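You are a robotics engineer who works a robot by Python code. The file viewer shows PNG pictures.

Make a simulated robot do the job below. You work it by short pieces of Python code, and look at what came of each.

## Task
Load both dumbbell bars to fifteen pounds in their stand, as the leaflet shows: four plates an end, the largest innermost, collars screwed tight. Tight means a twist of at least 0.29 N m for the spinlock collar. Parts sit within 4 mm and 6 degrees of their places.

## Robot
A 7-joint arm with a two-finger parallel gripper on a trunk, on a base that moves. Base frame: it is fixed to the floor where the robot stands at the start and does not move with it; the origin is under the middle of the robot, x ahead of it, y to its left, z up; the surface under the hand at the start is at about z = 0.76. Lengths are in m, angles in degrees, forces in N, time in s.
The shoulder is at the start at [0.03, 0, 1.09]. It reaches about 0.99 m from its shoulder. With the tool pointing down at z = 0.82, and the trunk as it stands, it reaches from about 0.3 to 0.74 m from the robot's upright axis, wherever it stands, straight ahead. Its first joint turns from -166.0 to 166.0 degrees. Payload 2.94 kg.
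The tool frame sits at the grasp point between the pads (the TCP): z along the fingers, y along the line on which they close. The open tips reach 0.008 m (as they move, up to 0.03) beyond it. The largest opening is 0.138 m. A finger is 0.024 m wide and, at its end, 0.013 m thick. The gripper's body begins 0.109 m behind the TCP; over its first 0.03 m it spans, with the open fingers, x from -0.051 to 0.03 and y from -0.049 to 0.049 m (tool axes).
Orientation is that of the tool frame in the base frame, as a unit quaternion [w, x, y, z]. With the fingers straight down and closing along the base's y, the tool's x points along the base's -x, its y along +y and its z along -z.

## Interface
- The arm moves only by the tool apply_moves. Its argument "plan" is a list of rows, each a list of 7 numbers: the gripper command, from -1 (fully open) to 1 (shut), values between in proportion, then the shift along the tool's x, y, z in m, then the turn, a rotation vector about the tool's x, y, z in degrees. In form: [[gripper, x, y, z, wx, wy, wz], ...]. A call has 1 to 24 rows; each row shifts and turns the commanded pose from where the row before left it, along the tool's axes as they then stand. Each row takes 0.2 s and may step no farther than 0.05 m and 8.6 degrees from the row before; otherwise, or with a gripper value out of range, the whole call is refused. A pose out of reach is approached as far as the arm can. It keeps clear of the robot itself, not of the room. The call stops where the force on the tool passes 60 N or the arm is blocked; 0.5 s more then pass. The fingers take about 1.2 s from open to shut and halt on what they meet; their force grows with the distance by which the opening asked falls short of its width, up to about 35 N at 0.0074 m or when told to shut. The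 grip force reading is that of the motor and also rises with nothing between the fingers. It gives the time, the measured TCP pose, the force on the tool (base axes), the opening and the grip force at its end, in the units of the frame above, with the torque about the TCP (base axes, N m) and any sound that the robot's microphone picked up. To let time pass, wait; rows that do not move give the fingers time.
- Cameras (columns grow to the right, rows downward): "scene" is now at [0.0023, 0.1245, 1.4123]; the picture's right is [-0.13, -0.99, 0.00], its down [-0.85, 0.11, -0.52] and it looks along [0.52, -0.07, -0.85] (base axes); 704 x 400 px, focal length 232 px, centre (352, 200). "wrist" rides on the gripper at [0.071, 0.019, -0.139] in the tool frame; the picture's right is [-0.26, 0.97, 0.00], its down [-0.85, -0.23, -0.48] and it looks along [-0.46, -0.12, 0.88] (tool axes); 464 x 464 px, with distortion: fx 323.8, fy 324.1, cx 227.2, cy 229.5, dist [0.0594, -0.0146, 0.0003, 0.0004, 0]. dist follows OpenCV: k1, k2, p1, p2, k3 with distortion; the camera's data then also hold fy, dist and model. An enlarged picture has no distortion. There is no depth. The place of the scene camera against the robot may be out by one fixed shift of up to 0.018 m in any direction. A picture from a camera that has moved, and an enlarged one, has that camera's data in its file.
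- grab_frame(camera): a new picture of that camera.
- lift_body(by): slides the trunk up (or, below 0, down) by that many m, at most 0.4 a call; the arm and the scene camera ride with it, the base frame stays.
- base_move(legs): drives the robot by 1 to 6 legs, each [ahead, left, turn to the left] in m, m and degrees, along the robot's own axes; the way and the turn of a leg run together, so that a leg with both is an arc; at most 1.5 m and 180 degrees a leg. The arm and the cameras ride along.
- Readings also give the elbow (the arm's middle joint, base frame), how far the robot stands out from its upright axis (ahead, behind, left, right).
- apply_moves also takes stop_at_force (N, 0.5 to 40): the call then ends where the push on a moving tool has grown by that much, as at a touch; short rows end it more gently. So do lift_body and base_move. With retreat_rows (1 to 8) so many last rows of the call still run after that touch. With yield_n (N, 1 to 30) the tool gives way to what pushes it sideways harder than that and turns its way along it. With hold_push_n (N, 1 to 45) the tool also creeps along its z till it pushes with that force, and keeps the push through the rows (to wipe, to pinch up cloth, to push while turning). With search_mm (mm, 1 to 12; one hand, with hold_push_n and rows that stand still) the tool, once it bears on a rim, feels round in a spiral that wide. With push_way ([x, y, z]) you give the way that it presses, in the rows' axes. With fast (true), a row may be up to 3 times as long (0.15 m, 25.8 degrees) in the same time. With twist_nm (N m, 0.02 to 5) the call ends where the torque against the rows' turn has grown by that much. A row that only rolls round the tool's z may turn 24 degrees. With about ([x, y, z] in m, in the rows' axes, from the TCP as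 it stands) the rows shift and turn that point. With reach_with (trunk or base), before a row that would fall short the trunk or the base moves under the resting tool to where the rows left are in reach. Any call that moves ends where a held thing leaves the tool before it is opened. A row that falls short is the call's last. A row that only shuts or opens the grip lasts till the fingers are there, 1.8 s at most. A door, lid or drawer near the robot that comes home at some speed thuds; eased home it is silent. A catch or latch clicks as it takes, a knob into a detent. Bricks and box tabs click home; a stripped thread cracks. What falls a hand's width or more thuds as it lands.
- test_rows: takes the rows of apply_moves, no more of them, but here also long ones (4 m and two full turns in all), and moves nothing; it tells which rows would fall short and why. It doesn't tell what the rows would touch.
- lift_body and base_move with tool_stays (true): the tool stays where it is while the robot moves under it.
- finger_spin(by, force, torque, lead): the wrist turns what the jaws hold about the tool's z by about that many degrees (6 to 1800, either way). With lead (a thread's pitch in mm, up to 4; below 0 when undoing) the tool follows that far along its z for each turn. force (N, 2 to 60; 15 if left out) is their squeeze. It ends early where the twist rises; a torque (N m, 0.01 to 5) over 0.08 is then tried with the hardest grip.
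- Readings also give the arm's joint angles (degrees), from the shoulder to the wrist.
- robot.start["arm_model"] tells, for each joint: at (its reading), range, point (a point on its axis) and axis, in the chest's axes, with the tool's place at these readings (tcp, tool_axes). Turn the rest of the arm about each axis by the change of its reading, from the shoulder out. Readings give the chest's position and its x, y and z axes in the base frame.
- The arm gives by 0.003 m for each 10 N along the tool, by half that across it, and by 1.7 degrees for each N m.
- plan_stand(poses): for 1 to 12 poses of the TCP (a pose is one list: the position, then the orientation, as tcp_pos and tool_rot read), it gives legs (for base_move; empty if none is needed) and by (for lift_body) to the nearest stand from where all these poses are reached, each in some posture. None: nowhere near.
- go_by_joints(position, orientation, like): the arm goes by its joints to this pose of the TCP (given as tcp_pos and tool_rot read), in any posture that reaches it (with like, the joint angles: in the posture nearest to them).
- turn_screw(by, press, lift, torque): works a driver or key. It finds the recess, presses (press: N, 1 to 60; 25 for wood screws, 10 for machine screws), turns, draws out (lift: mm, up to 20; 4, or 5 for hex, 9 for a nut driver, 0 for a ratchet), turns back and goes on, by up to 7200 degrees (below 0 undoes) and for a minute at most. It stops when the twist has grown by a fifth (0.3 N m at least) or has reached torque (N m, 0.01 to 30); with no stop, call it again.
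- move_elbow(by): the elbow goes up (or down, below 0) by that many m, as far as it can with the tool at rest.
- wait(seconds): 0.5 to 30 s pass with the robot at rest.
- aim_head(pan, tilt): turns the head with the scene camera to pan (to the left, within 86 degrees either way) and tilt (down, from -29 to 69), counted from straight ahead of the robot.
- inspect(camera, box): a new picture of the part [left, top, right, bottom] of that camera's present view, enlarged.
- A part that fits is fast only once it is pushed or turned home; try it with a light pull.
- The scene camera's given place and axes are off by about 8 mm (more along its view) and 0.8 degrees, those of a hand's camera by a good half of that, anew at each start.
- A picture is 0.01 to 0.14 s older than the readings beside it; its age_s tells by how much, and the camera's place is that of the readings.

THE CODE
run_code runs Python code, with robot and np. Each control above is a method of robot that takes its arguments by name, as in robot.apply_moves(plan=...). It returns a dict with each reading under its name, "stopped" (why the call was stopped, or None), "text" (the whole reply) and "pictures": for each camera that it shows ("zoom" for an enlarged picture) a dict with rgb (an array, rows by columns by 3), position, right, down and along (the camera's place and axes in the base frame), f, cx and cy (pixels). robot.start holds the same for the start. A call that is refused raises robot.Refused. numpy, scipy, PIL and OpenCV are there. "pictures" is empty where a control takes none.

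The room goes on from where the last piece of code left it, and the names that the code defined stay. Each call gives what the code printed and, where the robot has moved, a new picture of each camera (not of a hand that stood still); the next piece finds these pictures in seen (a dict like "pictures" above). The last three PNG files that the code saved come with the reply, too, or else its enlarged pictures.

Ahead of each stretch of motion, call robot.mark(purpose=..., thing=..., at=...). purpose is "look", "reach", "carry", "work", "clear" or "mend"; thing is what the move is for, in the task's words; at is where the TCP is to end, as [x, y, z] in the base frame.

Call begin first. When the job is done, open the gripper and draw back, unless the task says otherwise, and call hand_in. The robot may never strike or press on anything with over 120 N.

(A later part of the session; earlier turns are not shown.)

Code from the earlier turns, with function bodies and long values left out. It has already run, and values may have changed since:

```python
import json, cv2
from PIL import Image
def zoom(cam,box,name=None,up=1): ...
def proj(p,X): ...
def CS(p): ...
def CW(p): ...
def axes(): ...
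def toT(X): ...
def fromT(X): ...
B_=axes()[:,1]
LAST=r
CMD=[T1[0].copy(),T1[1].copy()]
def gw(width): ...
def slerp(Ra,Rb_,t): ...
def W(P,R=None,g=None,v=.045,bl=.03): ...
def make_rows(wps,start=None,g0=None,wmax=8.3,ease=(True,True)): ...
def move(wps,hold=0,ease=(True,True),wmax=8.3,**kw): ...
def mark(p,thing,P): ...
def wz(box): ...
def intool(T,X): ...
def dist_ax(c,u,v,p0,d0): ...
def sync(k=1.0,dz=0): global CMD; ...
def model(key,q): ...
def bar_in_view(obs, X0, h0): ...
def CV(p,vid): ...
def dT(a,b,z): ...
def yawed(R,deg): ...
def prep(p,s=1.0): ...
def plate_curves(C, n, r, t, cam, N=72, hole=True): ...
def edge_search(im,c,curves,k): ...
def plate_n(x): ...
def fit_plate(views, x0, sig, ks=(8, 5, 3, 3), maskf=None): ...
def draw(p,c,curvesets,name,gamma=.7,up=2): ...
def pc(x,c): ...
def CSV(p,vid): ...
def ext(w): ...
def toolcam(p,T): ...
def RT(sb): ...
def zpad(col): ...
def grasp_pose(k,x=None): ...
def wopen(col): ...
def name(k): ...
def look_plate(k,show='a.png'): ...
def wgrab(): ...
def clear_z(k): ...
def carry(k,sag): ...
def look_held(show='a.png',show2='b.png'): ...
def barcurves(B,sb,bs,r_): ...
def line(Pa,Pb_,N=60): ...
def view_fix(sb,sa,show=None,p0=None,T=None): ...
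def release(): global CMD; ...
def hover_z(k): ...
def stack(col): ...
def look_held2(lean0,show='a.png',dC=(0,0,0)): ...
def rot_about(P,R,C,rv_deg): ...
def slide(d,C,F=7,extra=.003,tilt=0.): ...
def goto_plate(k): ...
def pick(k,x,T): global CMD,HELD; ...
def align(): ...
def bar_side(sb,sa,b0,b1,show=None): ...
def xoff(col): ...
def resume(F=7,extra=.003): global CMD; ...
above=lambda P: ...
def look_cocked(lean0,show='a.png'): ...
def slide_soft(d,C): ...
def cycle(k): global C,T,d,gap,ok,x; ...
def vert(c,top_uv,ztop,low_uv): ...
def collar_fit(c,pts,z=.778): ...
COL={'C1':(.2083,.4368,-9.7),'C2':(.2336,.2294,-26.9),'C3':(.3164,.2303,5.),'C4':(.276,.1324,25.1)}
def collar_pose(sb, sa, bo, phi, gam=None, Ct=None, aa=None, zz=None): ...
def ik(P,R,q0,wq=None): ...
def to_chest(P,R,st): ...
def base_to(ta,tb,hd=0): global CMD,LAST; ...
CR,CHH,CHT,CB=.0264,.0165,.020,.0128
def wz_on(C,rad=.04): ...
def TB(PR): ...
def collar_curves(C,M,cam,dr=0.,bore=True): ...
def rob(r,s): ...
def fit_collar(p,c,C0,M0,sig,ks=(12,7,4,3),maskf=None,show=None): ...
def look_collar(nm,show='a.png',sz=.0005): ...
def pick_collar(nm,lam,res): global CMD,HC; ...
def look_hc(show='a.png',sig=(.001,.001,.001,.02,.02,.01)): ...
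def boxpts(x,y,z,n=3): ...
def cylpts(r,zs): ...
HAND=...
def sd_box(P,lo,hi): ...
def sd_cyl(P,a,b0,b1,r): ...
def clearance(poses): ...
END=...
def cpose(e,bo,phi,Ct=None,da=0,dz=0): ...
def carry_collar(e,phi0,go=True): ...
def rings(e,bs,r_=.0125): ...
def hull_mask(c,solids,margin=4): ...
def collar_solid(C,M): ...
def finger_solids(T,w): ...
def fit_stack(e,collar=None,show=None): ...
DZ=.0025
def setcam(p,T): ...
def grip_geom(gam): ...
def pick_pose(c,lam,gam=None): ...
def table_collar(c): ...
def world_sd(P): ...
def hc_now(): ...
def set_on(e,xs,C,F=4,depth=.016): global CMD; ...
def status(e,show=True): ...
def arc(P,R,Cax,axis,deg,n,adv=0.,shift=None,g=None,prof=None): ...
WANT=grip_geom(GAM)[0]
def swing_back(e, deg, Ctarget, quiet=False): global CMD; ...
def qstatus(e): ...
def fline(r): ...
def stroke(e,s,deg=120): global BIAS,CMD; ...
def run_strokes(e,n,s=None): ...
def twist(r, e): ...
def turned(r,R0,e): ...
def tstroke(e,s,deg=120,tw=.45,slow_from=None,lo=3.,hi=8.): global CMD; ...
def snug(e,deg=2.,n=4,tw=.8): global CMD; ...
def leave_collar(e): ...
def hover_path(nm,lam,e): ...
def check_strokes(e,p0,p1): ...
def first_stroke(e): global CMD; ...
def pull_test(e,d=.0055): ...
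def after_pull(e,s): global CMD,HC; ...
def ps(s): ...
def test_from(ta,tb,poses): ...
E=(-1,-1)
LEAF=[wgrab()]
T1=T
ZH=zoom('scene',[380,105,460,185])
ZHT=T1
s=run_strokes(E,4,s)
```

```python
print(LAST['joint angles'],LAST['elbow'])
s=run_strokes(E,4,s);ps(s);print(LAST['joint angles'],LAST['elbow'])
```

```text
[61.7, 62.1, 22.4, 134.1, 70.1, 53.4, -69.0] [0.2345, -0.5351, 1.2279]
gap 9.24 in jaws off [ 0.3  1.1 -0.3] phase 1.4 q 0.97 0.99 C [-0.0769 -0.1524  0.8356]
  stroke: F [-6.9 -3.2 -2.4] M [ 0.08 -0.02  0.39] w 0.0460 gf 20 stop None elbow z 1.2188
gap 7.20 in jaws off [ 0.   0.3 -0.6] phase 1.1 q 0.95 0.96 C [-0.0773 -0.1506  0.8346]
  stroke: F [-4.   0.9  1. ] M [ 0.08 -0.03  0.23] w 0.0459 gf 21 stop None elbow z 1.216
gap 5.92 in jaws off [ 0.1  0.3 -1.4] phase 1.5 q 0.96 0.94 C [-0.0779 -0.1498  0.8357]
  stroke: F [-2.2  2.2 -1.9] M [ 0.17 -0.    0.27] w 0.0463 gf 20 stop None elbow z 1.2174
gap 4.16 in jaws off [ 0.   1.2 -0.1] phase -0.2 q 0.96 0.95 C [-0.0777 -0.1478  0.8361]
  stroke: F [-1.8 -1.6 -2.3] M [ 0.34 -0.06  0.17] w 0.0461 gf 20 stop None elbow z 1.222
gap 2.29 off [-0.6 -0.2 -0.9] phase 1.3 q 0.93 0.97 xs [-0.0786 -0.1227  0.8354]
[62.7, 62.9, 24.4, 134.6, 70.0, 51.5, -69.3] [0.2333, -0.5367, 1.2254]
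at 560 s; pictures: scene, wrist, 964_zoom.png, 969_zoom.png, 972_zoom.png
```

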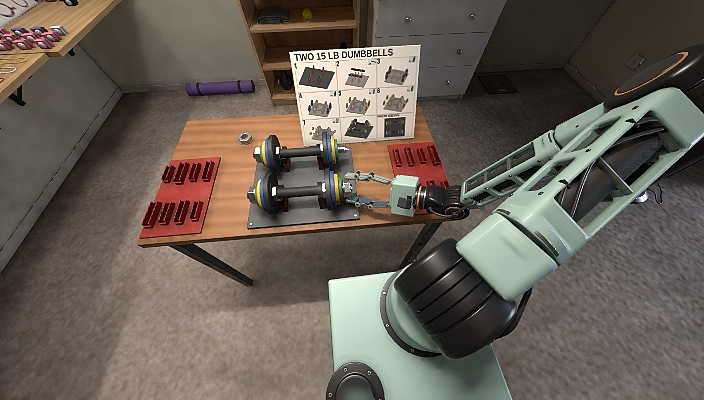

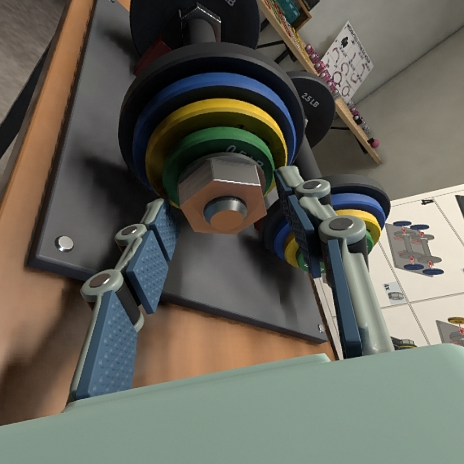

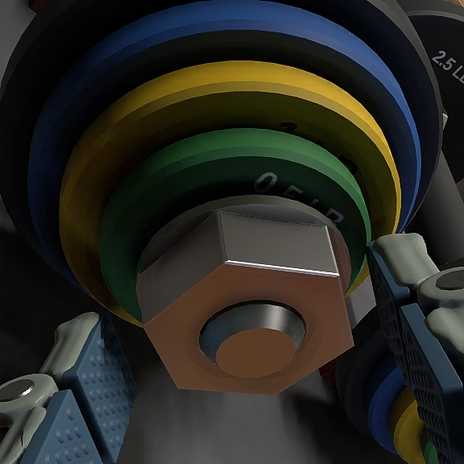

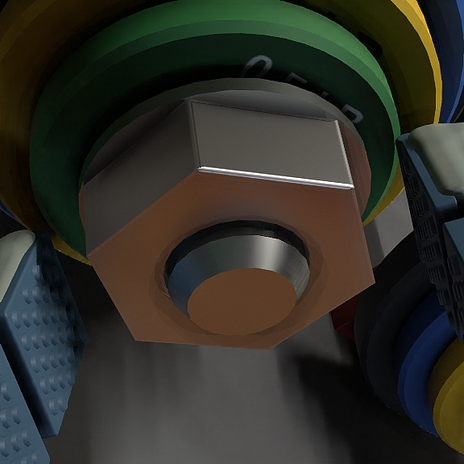

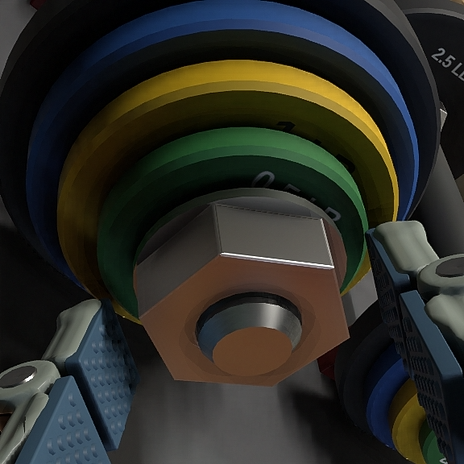

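```python
r,d=tstroke(E,s,tw=.6,lo=5.)
if not r['stopped'] and twist(r,E)<.2:
    r=swing_back(E,120,CMD[0]+CMD[1]@WANT,quiet=True);s=qstatus(E);ps(s)
```

```text
20 rows; turned 119.8 twist 0.06 F [-4.9 -1.6 -2. ] M [-0.12 -0.06  0.15] w 0.0462 gf 35 stop None
gap -0.07 off [-0.9 -0.7 -0.9] phase 1.2 q 0.99 0.99 xs [-0.0788 -0.123   0.8347]
at 567 s; pictures: scene, wrist, 978_zoom.png, 981_zoom.png
```

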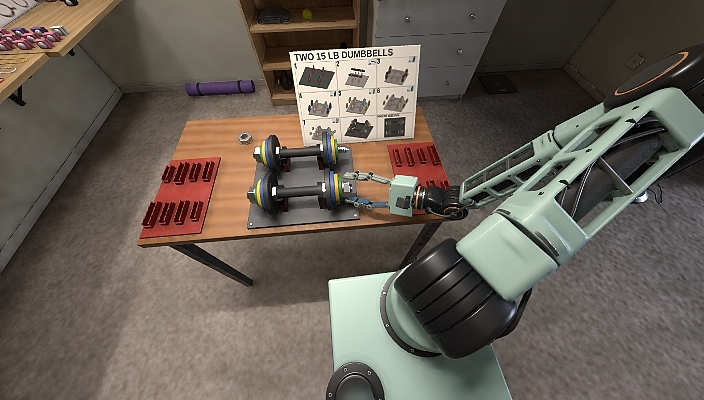

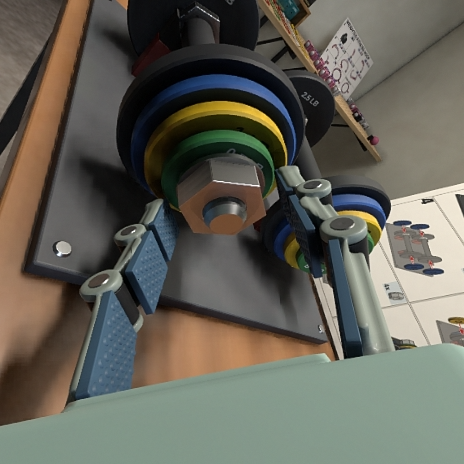

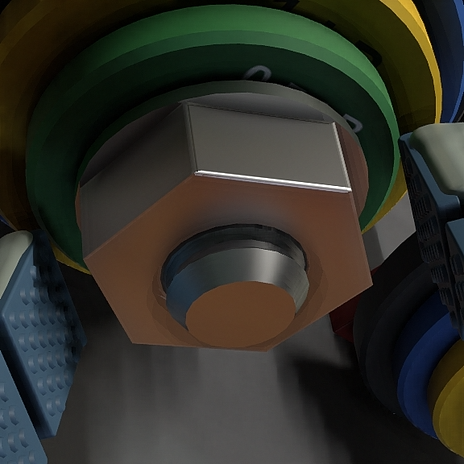

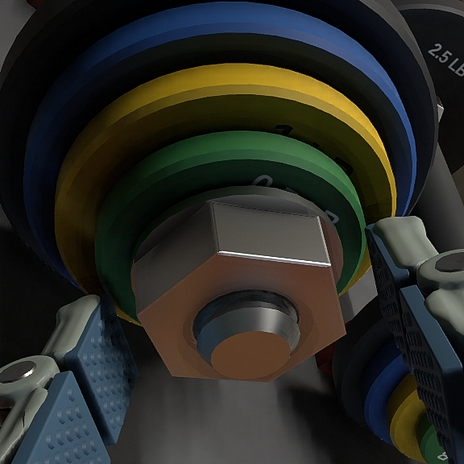

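```python
r,d=tstroke(E,s,tw=.5,lo=4.)
if r['stopped']:
    t0=twist(r,E);r=snug(E,float(np.clip((.68-t0)/.118,2,9)),5,tw=1.3)
```

```text
31 rows; turned 76.3 twist 0.15 F [-1.4  0.4 -1.6] M [ 0.02 -0.14 -0.21] w 0.0461 gf 28 stop stopped in row 21: the torque grew by the amount asked; the commanded pose is now the measured one
clock: 572.6
tcp_pos: [0.3303, -0.1353, 0.8458]
tool_rot: [-0.477, 0.589, 0.61, 0.23]
contact_force: [-1.5, 0.1, -1.6]
ft_torque: [0.05, -0.13, -0.21]
grip_width: 0.0461
finger_force: 28.3
joint angles: [31.1, 50.0, 9.1, 116.1, 49.5, 66.8, 35.5]
elbow: [0.2911, -0.3775, 1.2912]
joints allow a turn about the tool's z of: [150.0, -300.0]
trunk travel left (down, up): [-0.308, 0.146]
robot x, y, heading: [-0.0249, -0.3004, 13.2]
stands out: [0.462, 0.283, 0.283, 0.283]
chest position: [-0.0242, -0.2975, 1.0868]
chest axes: [[0.9739, 0.2268, 0.0], [-0.2268, 0.9739, 0.0001], [0.0, -0.0001, 1.0]]
head pan, tilt: [-7.3, 58.6]
stopped in row 21: the torque grew by the amount asked; the commanded pose is now the measured one
snug: turned 3.24 twist 0.64 F [-2.6 -2.2 -0.2] M [-0.17 -0.62 -0.05] w 0.0461 gf 28 stop None
at 574 s; pictures: scene, wrist
```

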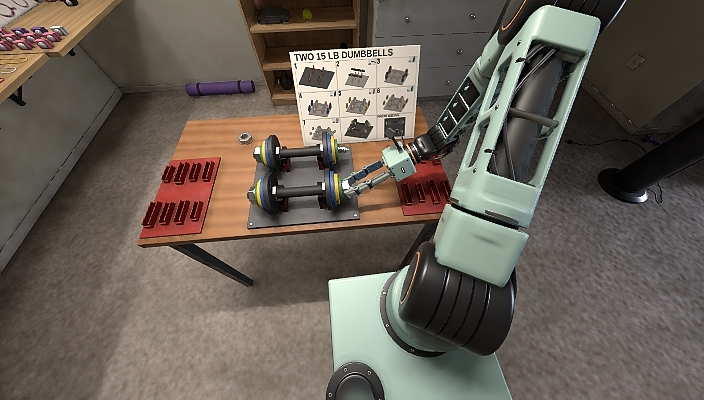

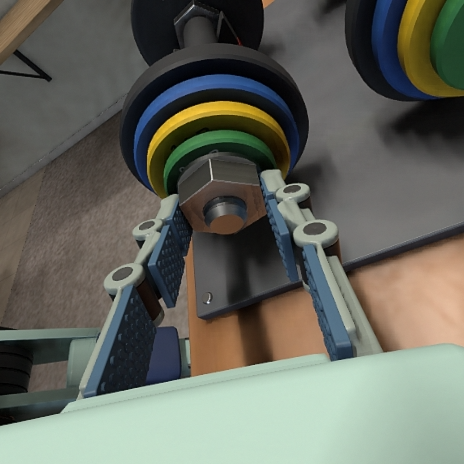

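```python
print(robot.start['arm_model'])
def dots(p,c,groups,name,up=2,gamma=.7):
    im=(255*(p['rgb']/255.)**gamma).astype(np.uint8);im=cv2.resize(im,None,fx=up,fy=up,interpolation=cv2.INTER_CUBIC)
    for P,col in groups:
        for u,v in proj(c,P)*up:
            if abs(u)<5000 and abs(v)<5000: cv2.circle(im,(int(round(u)),int(round(v))),1,col,-1)
    Image.fromarray(im).save(name)
def leaf_outline(a0=.174,tilt=29.3,b0=.007,b1=-.418,L=.31,z0=.758+DZ):
    u=np.array([np.sin(np.radians(tilt)),0,np.cos(np.radians(tilt))]);t=np.linspace(0,1,60)[:,None]
    c=[np.array([a0,b0,z0]),np.array([a0,b1,z0])];c+=[c[1]+u*L,c[0]+u*L]
    return fromT(np.vstack([c[i]+(c[(i+1)%4]-c[i])*t for i in range(4)]))
dots(LEAF[0][0],CW(LEAF[0][0]),[(leaf_outline(),(255,0,255))],'a.png')
hp=np.vstack([ZHT[0]+v@ZHT[1].T for k,v in HAND.items() if k in('cam','wrist')])
dots(ZH,CS(ZH),[(leaf_outline(),(255,0,255)),(hp,(0,255,0))],'b.png')
Z2=zoom('scene',[280,35,470,200]);p,T2=wgrab()
hp=np.vstack([T2[0]+v@T2[1].T for k,v in HAND.items() if k in('cam','wrist')])
dots(Z2,CS(Z2),[(leaf_outline(),(255,0,255)),(hp,(0,255,0))],'c.png')
```

```text
{'at': [8.55, -5.68, -29.58, 124.58, -3.23, 60.4, -36.41], 'range': [[-164.0, 164.0], [-84.0, 118.0], [-147.0, 147.0], [2.0, 147.0], [-164.0, 164.0], [-115.0, 115.0], [-172.0, 172.0]], 'point': [[0.03, 0.0, -0.14], [0.03, 0.0, 0.0], [0.0194, 0.0016, 0.1075], [0.0215, -0.0158, 0.3612], [0.1123, -0.0852, 0.3356], [0.2789, -0.208, 0.218], [0.2789, -0.208, 0.148]], 'axis': [[0.0, 0.0, -1.0], [0.1487, 0.9889, 0.0], [-0.0979, 0.0147, 0.9951], [0.615, 0.787, 0.0488], [0.6997, -0.5162, -0.4939], [0.5936, 0.8048, -0.0001], [0.0, -0.0001, -1.0]], 'slides': [False, False, False, False, False, False, False], 'tcp': [0.2789, -0.208, -0.054], 'tool_axes': [[-1.0, 0.0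, 0.0], [0.0, 1.0, -0.0001], [0.0, -0.0001, -1.0]]}
at 574 s; pictures: a.png, b.png, c.png
```

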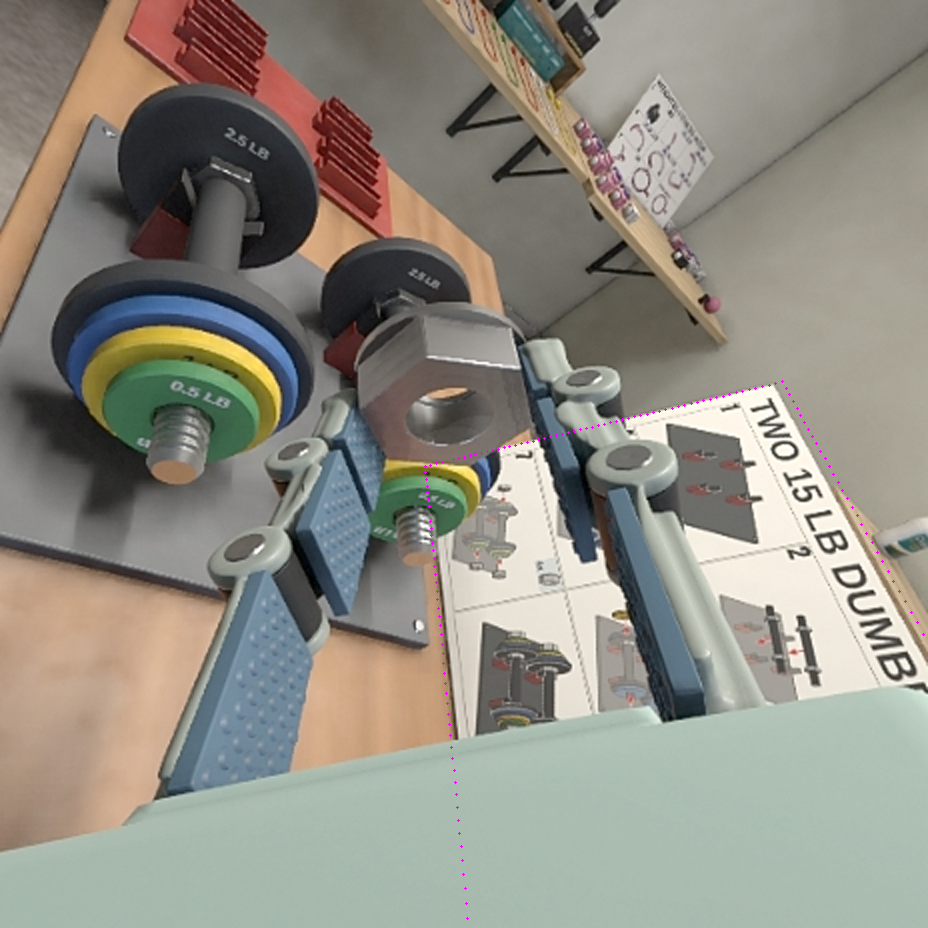

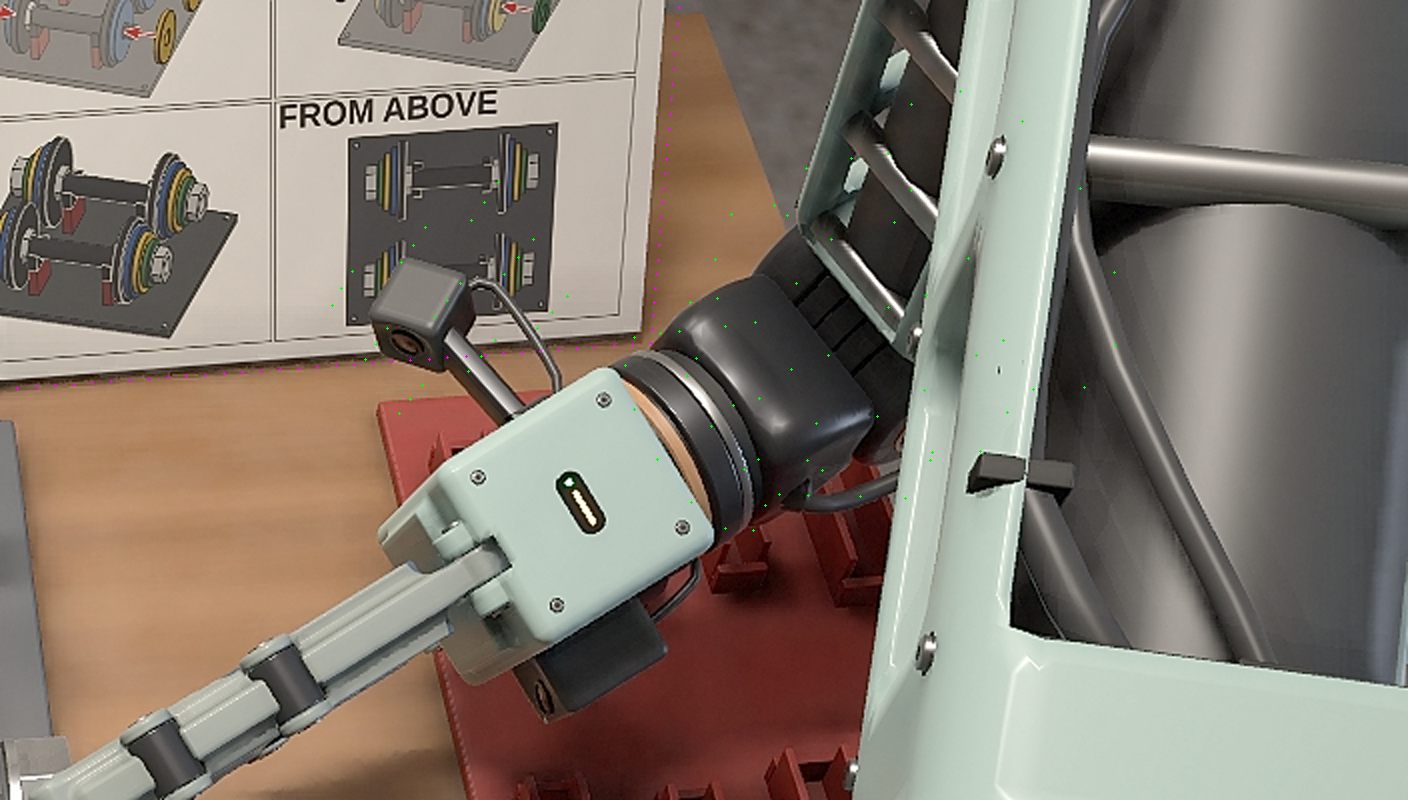

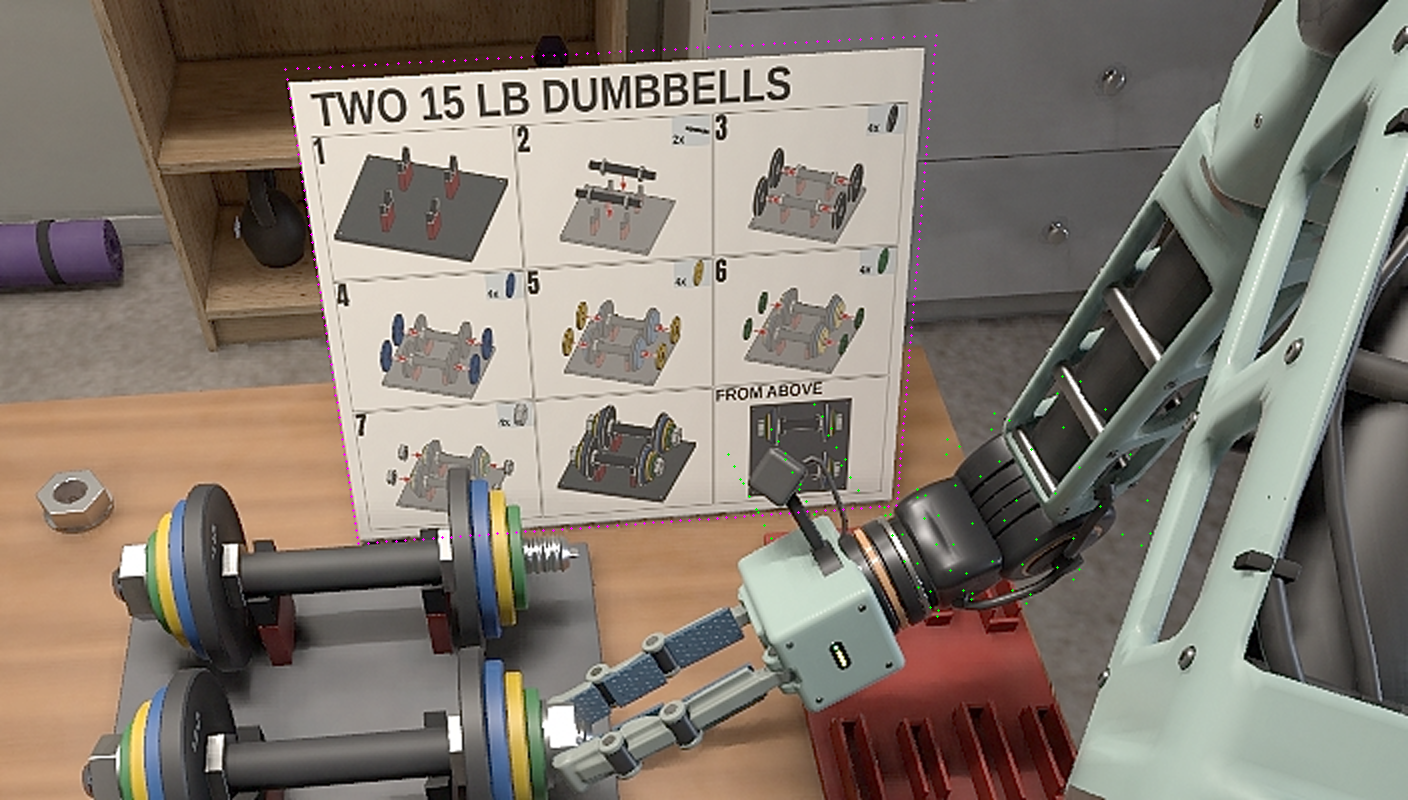

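```python
ys=np.array([-1,1]);HAND['tips']=np.array([[x,s_*y,z] for x in(-.012,.012) for s_ in ys for y in(.034,.047) for z in(0,.028)])
Pg,Rg=TB(pick_pose(COL['C2'],213.1))
w=[W(CMD[0]+dT(0,-.035,.006),v=.02,bl=.012),W(CMD[0]+dT(0,-.05,.13),slerp(CMD[1],Rg,.15),v=.04,bl=.05),W(fromT([.08,.06,.985]),slerp(CMD[1],Rg,.75),v=.048,bl=.08),W(Pg+dT(0,0,.125),Rg,gw(.068),v=.045,bl=.04),W(Pg+dT(0,0,.045),v=.03)]
rows,poses=make_rows(w,g0=gw(.068));print(len(rows),clearance(poses[3:]),clearance(poses[:3])['dumbbells']);print(robot.test_rows(plan=rows[:24])['text'])
print([toT(p[0]).round(3).tolist() for p in poses])
```

```text
25 {'table': (0.052, 'tips', 21), 'stand': (0.109, 'tips', 21), 'racks': (0.09, 'knuckle', 21), 'dumbbells': (0.042, 'tips', 14), 'leaflet': (0.119, 'knuckle', 15)} (0.007, 'tips', 0)
every row is in reach
[[-0.075, -0.168, 0.847], [-0.075, -0.188, 0.852], [-0.075, -0.198, 0.886], [-0.075, -0.202, 0.925], [-0.072, -0.2, 0.957], [-0.063, -0.186, 0.972], [-0.05, -0.165, 0.977], [-0.037, -0.141, 0.978], [-0.023, -0.118, 0.979], [-0.009, -0.094, 0.98], [0.005, -0.07, 0.98], [0.018, -0.047, 0.981], [0.032, -0.023, 0.982], [0.046, 0.001, 0.983], [0.061, 0.026, 0.982], [0.079, 0.052, 0.98], [0.1, 0.08, 0.974], [0.126, 0.112, 0.965], [0.154, 0.144, 0.953], [0.182, 0.176, 0.941], [0.21, 0.206, 0.927], [0.224, 0.222, 0.899], [0.225, 0.224, 0.869], [0.225, 0.224, 0.851], [0.225, 0.224, 0.843]]
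at 574 s; pictures: scene, wrist
```

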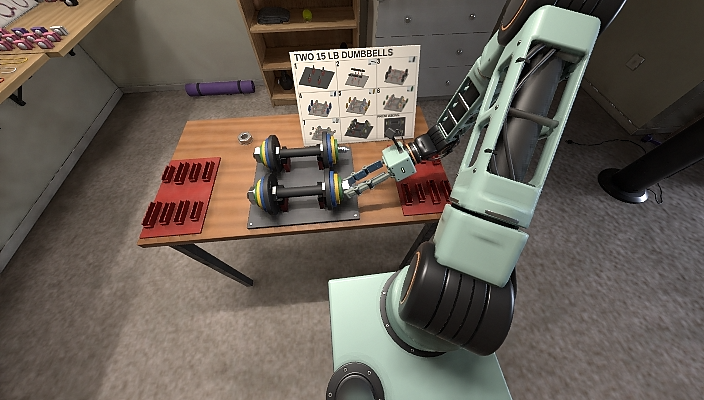

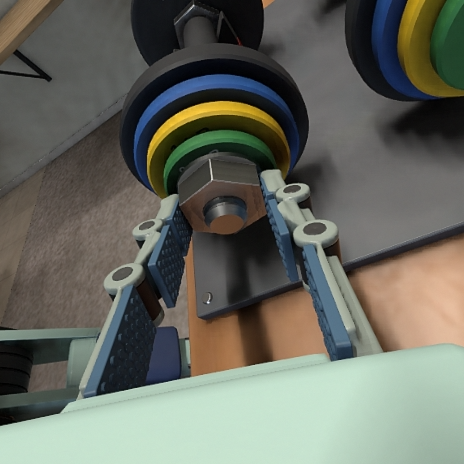

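```python
w[0]['v']=.024;w[-1]['v']=.034;w[1]['v']=.045
print(len(make_rows(w,g0=gw(.068))[0]))
r=leave_collar(E)
mark('reach','spinlock collar',Pg)
r=move(w);print(r['joint angles'],r['elbow'])
res=look_collar('C2')
```

```text
24
t574.9 T [-0.0735 -0.1567  0.845 ] err mm [ 1.9  1.8 -0.5] deg [-0.13 -0.34  0.22] F [-0.3  0.1  0.1] M [0.01 0.04 0.03] w 0.0676 gf 0.1 stop: None {}
t580.2 T [0.2262 0.2257 0.8386] err mm [ 1.1  1.8 -4. ] deg [-0.2  -0.06  0.05] F [-0.4  0.3 -0.1] M [-0.    0.03  0.03] w 0.0676 gf 0.0 stop: None {}
[-30.2, 68.9, 12.4, 44.7, -18.5, 40.8, 11.7] [0.2517, -0.0478, 1.1851]
C2 [0.2335 0.2297 0.7803] -27.2 q 0.97 was (0.2336, 0.2294, -26.9)
at 580 s; pictures: scene, wrist, a.png
```

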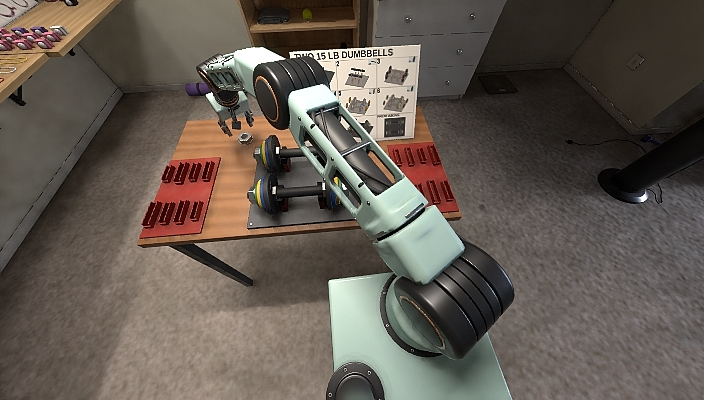

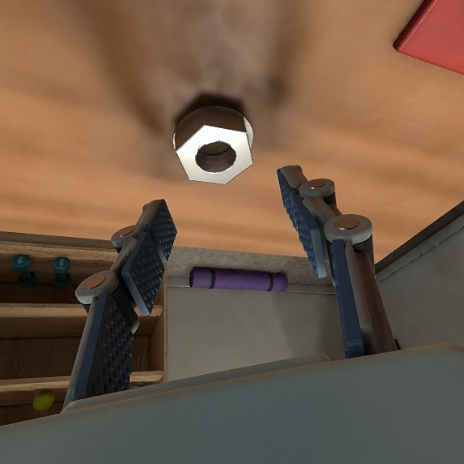

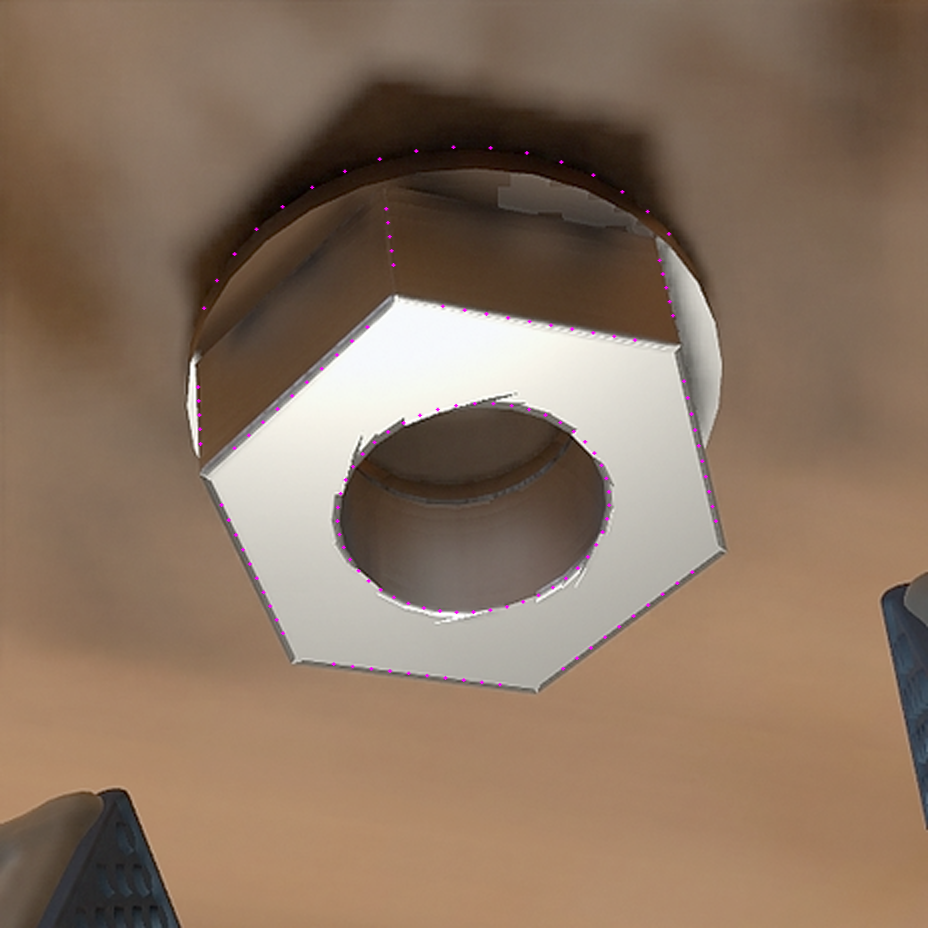

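```python
CMD[0]=CMD[0]+[0,0,.7*(res[3][0][2]-CMD[0][2])]
r=pick_collar('C2',213,res)
Ct,Mt,qq,T=look_hc()
HC['C']=(HC['C']+Ct)/2;HC['C'][1]=0;print(HC['C'])
E=(-1,1);PH0=-66
Pp,Rp=cpose(E,END[E]['tip']+CHT+.012,PH0)
w=[W(CMD[0]+[0,0,.02],v=.02,bl=.005),W(CMD[0]+[0,0,.16]+dT(-.01,0,0),v=.04,bl=.05),W(fromT([.08,.0,.995]),slerp(CMD[1],Rp,.5),v=.048,bl=.08),W(Pp+dT(0,-.05,.15),Rp,v=.048,bl=.06),W(Pp+dT(0,-.045,.035),v=.04,bl=.03),W(Pp+dT(0,-.015,0),v=.025,bl=.01),W(Pp,v=.015)]
rows,poses=make_rows(w);print(len(rows),clearance(poses[2:]));print(robot.test_rows(plan=rows[:24])['text'])
print([toT(p[0]).round(3).tolist() for p in poses])
```

```text
t581.6 T [0.226  0.2257 0.7986] err mm [1.1 1.5 0.7] deg [-0.22  0.08  0.34] F [-0.   0.3  1. ] M [ 0.01 -0.01  0.03] w 0.0676 gf 0.1 stop: None {}
C2 [0.2337 0.2302 0.7802] -27.2 q 0.96 was (np.float64(0.23348447750512588), np.float64(0.22966573516572622), np.float64(-27.220449201884154))
collar in tool [-0.0001 -0.0001  0.0208] off mm [ 1.2 -0.1  0.9] along n 1.4
t582.9 T [0.2264 0.224  0.7983] err mm [1.9 0.3 1.8] deg [0.16 0.01 0.34] F [1.  0.4 0.1] M [ 0.01  0.02 -0.02] w 0.0462 gf 33.9 stop: None {}
collar in tool [-0.0012 -0.0001  0.0204] tilt vs nominal deg [0.18 0.46 0.13] q 0.96 | table [0.2346 0.2296 0.7803] axis [-0.0047 -0.0042 -1.    ]
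[-0.0011  0.      0.0202]
23 {'table': (0.022, 'knuckle', 19), 'stand': (0.018, 'tips', 20), 'racks': (0.013, 'body', 19), 'dumbbells': (0.023, 'tips', 20), 'leaflet': (0.106, 'tips', 20)}
every row is in reach
[[0.224, 0.224, 0.807], [0.223, 0.224, 0.838], [0.22, 0.224, 0.878], [0.217, 0.223, 0.918], [0.204, 0.206, 0.953], [0.182, 0.17, 0.966], [0.161, 0.134, 0.972], [0.139, 0.098, 0.978], [0.118, 0.062, 0.984], [0.1, 0.026, 0.989], [0.087, -0.012, 0.992], [0.079, -0.05, 0.994], [0.076, -0.09, 0.993], [0.074, -0.13, 0.993], [0.072, -0.17, 0.992], [0.07, -0.209, 0.989], [0.068, -0.241, 0.962], [0.068, -0.244, 0.922], [0.068, -0.241, 0.884], [0.068, -0.228, 0.858], [0.068, -0.211, 0.842], [0.068, -0.202, 0.84], [0.068, -0.197, 0.84]]
at 583 s; pictures: scene, wrist, a.png
```

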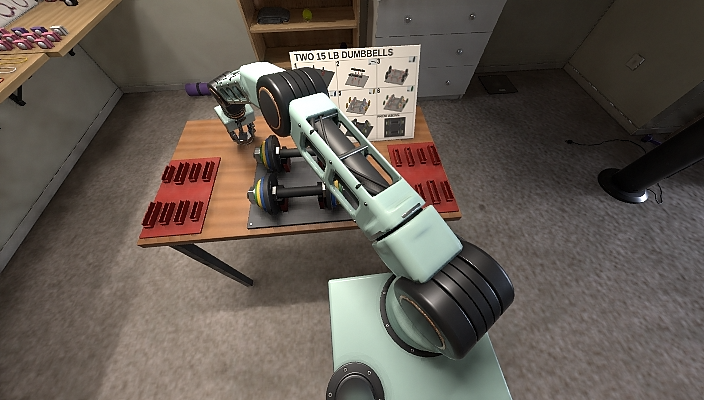

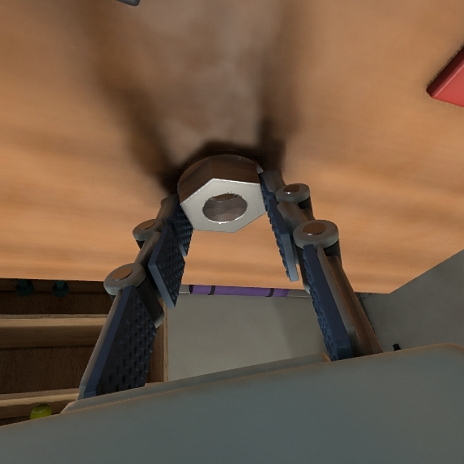

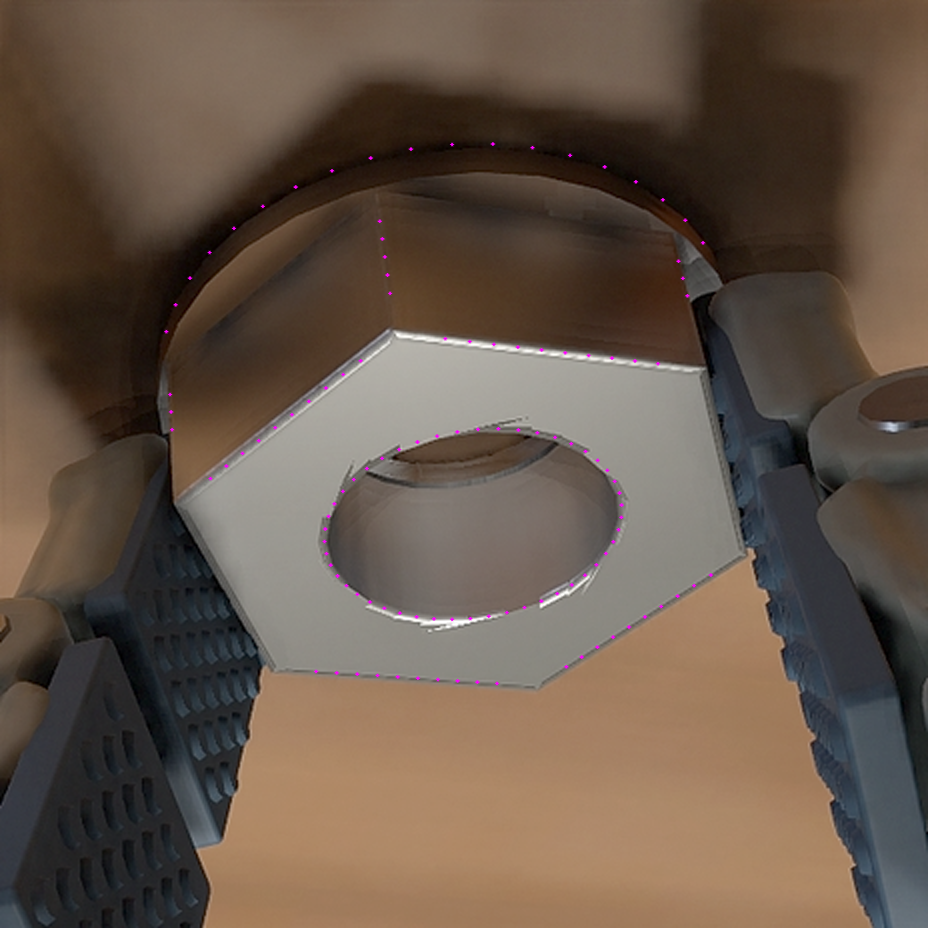

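```python
print(clearance(poses[3:18]))
assert clearance(poses[3:18])['dumbbells'][0]>.02
w[-2]=W(Pp+dT(0,-.012,.002),v=.025,bl=.008)
mark('carry','spinlock collar',cpose(E,END[E]['tip']+CHT-.003,PH0)[0])
r=move(w);print(r['joint angles'],r['elbow'])
Ct,Mt,xs,C,T=status(E)
```

```text
{'table': (0.104, 'knuckle', 14), 'stand': (0.113, 'tips', 14), 'racks': (0.083, 'knuckle', 14), 'dumbbells': (0.041, 'tips', 9), 'leaflet': (0.11, 'knuckle', 4)}
t588.2 T [ 0.069  -0.1971  0.8405] err mm [0.8 0.2 0.2] deg [ 0.03  0.1  -0.09] F [-0.6 -0.8 -2.6] M [-0.04  0.02  0.03] w 0.0462 gf 34.3 stop: None {}
[74.2, 85.8, 54.5, 108.3, 28.7, 35.4, -26.2] [0.2034, -0.5909, 1.0953]
collar in tool [-0.0013 -0.0002  0.0206] tilt vs nominal deg [-0.13 -0.07  0.01] q 0.97 | table [ 0.0791 -0.1793  0.8362] axis [0.0031 1.     0.0026]
stack face centre [ 0.0773 -0.1211  0.8354] vs expected mm [-0.2 -0.8 -0. ] q 0.96 114
off axis mm [ 1.8 -0. ] flange to plate mm 38.14
at 588 s; pictures: scene, wrist, a.png, b.png
```

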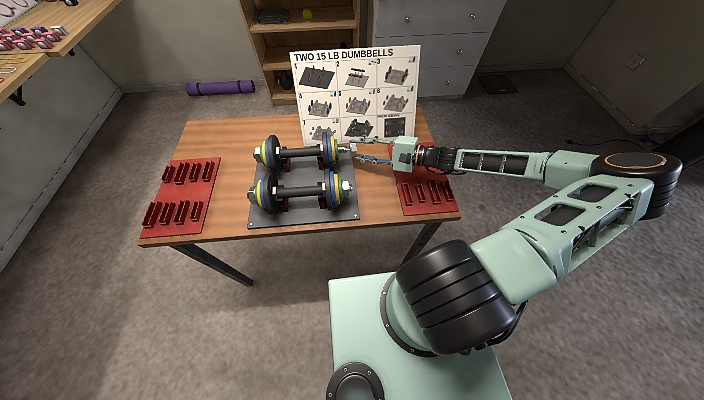

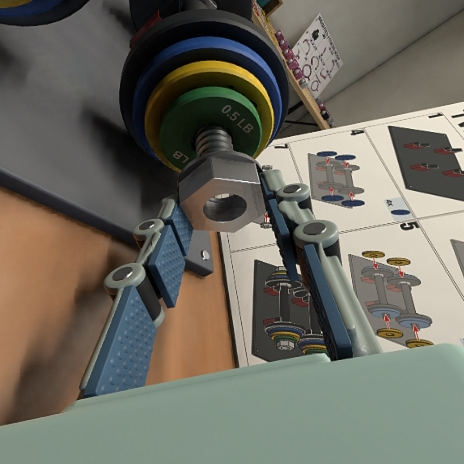

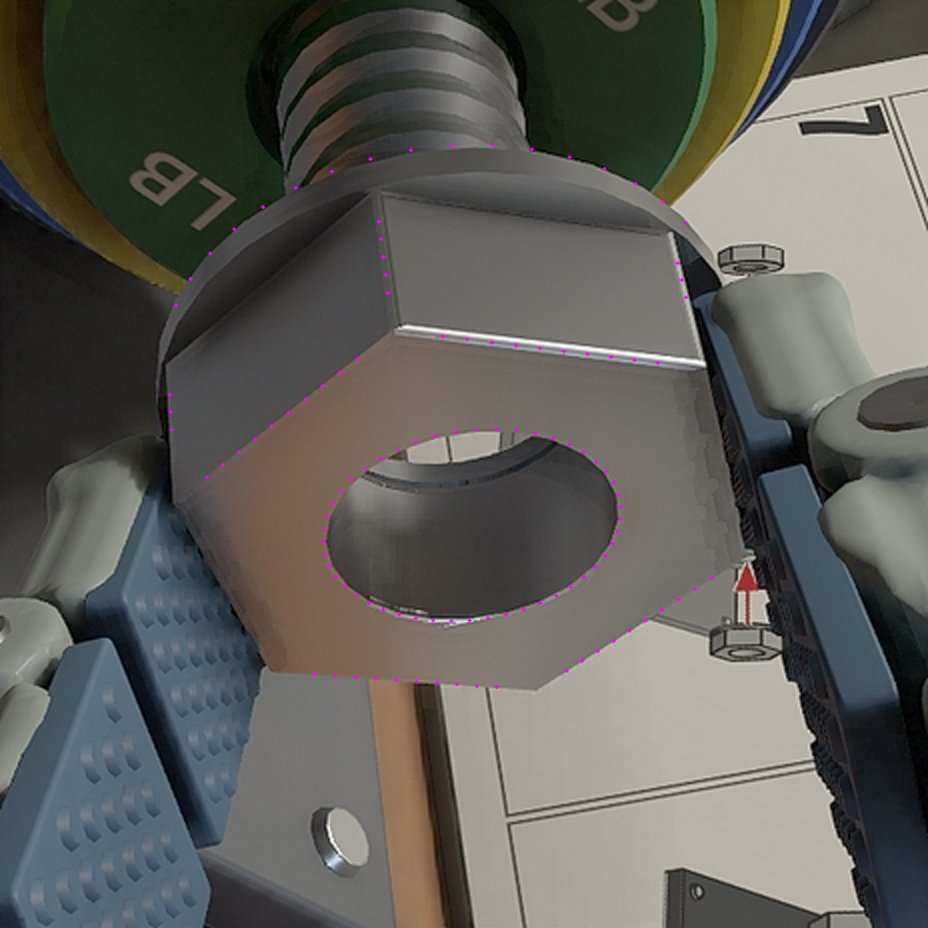

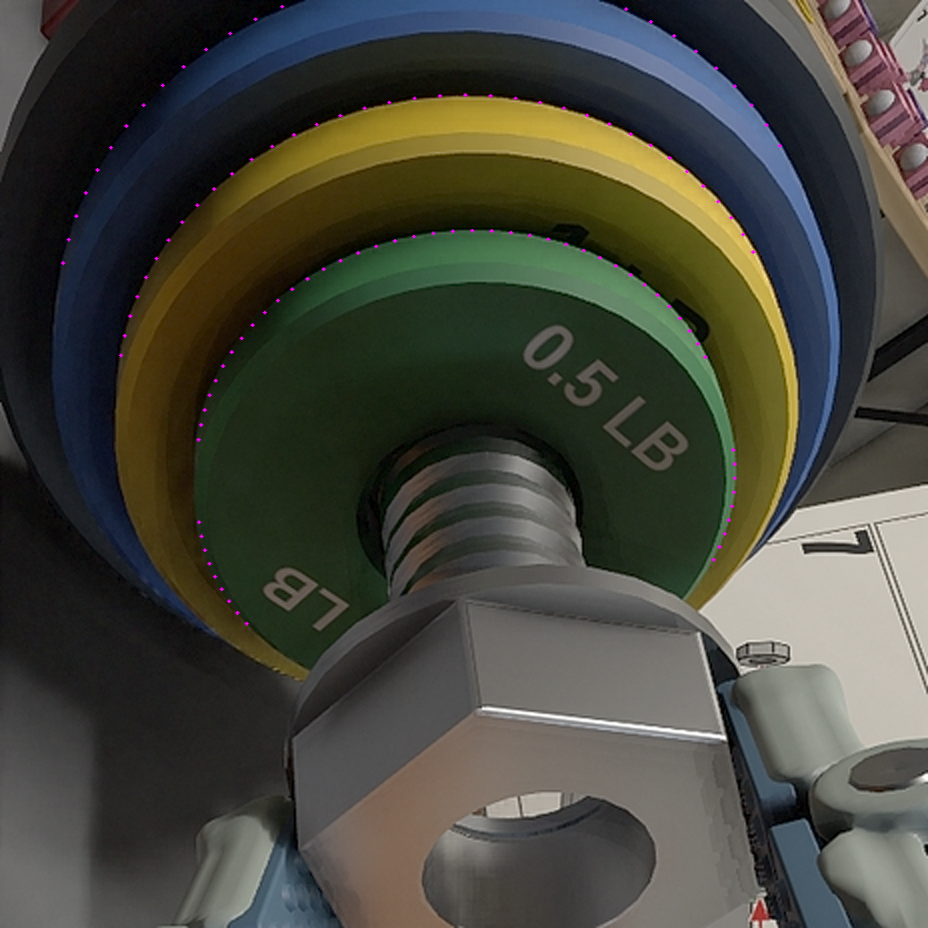

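```python
HC['C']=np.array([Ct[0],0,Ct[2]])
r=set_on(E,xs,C,F=6.5,depth=.012)
Ct,Mt,xs,C,T=status(E,show=False)
rows,poses=arc(CMD[0],CMD[1],CMD[0]+CMD[1]@HC['C'],-E[0]*B_,120,15);t=robot.test_rows(plan=rows)['text'];print(t,clearance(poses))
```

```text
correction [-1.8  0.   0. ] gap 0.0106
t590.4 T [ 0.0668 -0.1851  0.8403] err mm [  0.3 -10.5  -0. ] deg [0.17 0.17 0.12] F [-0.1 -1.7 -2. ] M [0.02 0.07 0.08] w 0.0462 gf 34.3 stop: stopped in row 9: the force on the tool changed by as much as was asked; the commanded pose now lies on the row's line, as far along as the tool got {}
collar at [ 0.0765 -0.1673  0.8364] flange past the tip mm 1.3
collar in tool [-0.0017  0.0002  0.0208] tilt vs nominal deg [ 0.83 -0.65  0.26] q 0.81 | table [ 0.077  -0.1673  0.8364] axis [ 0.0043  0.9999 -0.0139]
stack face centre [ 0.0766 -0.1214  0.8354] vs expected mm [-0.9 -1.1  0. ] q 0.96 114
off axis mm [0.4 0.1] flange to plate mm 25.93
every row is in reach {'table': (0.026, 'knuckle', 0), 'stand': (0.017, 'tips', 0), 'racks': (0.03, 'body', 0), 'dumbbells': (0.012, 'tips', 12), 'leaflet': (0.014, 'cam', 14)}
at 590 s; pictures: scene, wrist, 1016_zoom.png, 1019_zoom.png
```

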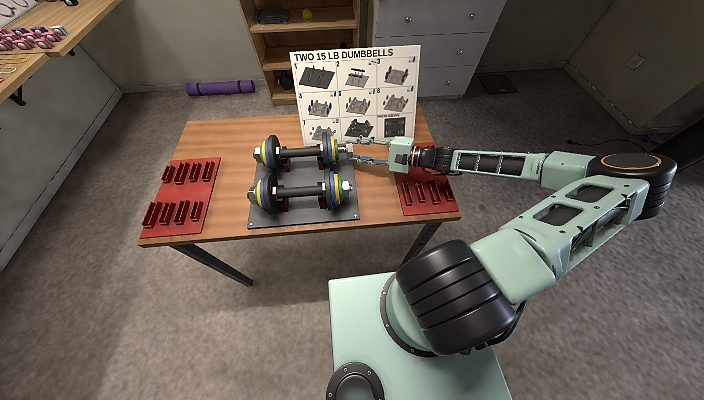

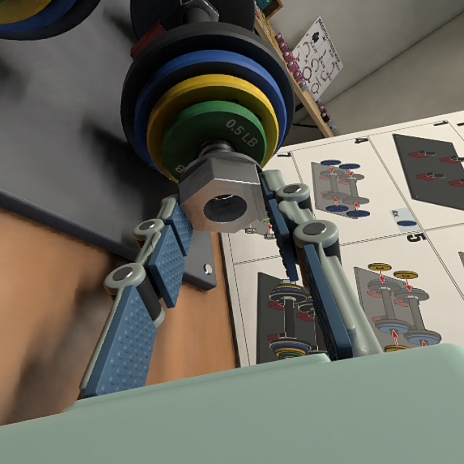

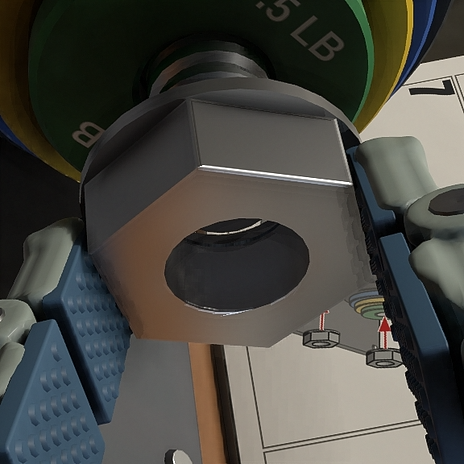

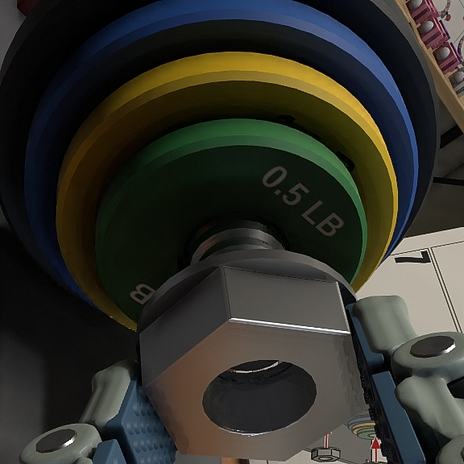

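```python
LB=zoom('scene',[280,35,470,200])
r=first_stroke(E)
Ct,Mt,xs,C,T=status(E,show=False);print('T-CMD',((T[0]-CMD[0])@axes()*1e3).round(1),clearance([T]))
z=zoom('scene',[280,35,470,200],'a.png',2);z=zoom('scene',[360,80,450,160],'b.png',2)
```

```text
t593.8 T [ 0.0868 -0.1833  0.8415] err mm [ 2.3  0.8 -0.8] deg [ 0.11 -0.26 -0.22] F [ 1.6 -3.9 -1.4] M [ 0.13 -0.09 -0.23] w 0.0462 gf 33.6 stop: None {}
clock: 593.8
tcp_pos: [0.495, -0.127, 0.8415]
tool_rot: [-0.605, 0.664, 0.439, -0.003]
contact_force: [2.3, -3.5, -1.4]
ft_torque: [0.15, -0.06, -0.23]
grip_width: 0.0462
finger_force: 33.6
joint angles: [26.9, 79.2, 19.2, 55.7, 35.2, 98.3, 99.7]
elbow: [0.3589, -0.3665, 1.127]
joints allow a turn about the tool's z of: [80.0, -310.0]
trunk travel left (down, up): [-0.308, 0.146]
robot x, y, headi
collar in tool [-0.0018 -0.0003  0.0208] tilt vs nominal deg [-0.43  0.03 -0.25] q 0.89 | table [ 0.0782 -0.1648  0.8357] axis [ 0.0081  1.     -0.0052]
stack face centre [ 0.0787 -0.1209  0.835 ] vs expected mm [ 1.2 -0.6 -0.4] q 0.96 112
off axis mm [-0.5 -0.1] flange to plate mm 23.87
T-CMD [ 2.7  1.6 -0.4] {'table': (0.028, 'knuckle', 0), 'stand': (0.018, 'tips', 0), 'racks': (0.034, 'motor', 0), 'dumbbells': (0.01, 'tips', 0), 'leaflet': (0.012, 'cam', 0)}
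at 594 s; pictures: scene, wrist, a.png, b.png
```

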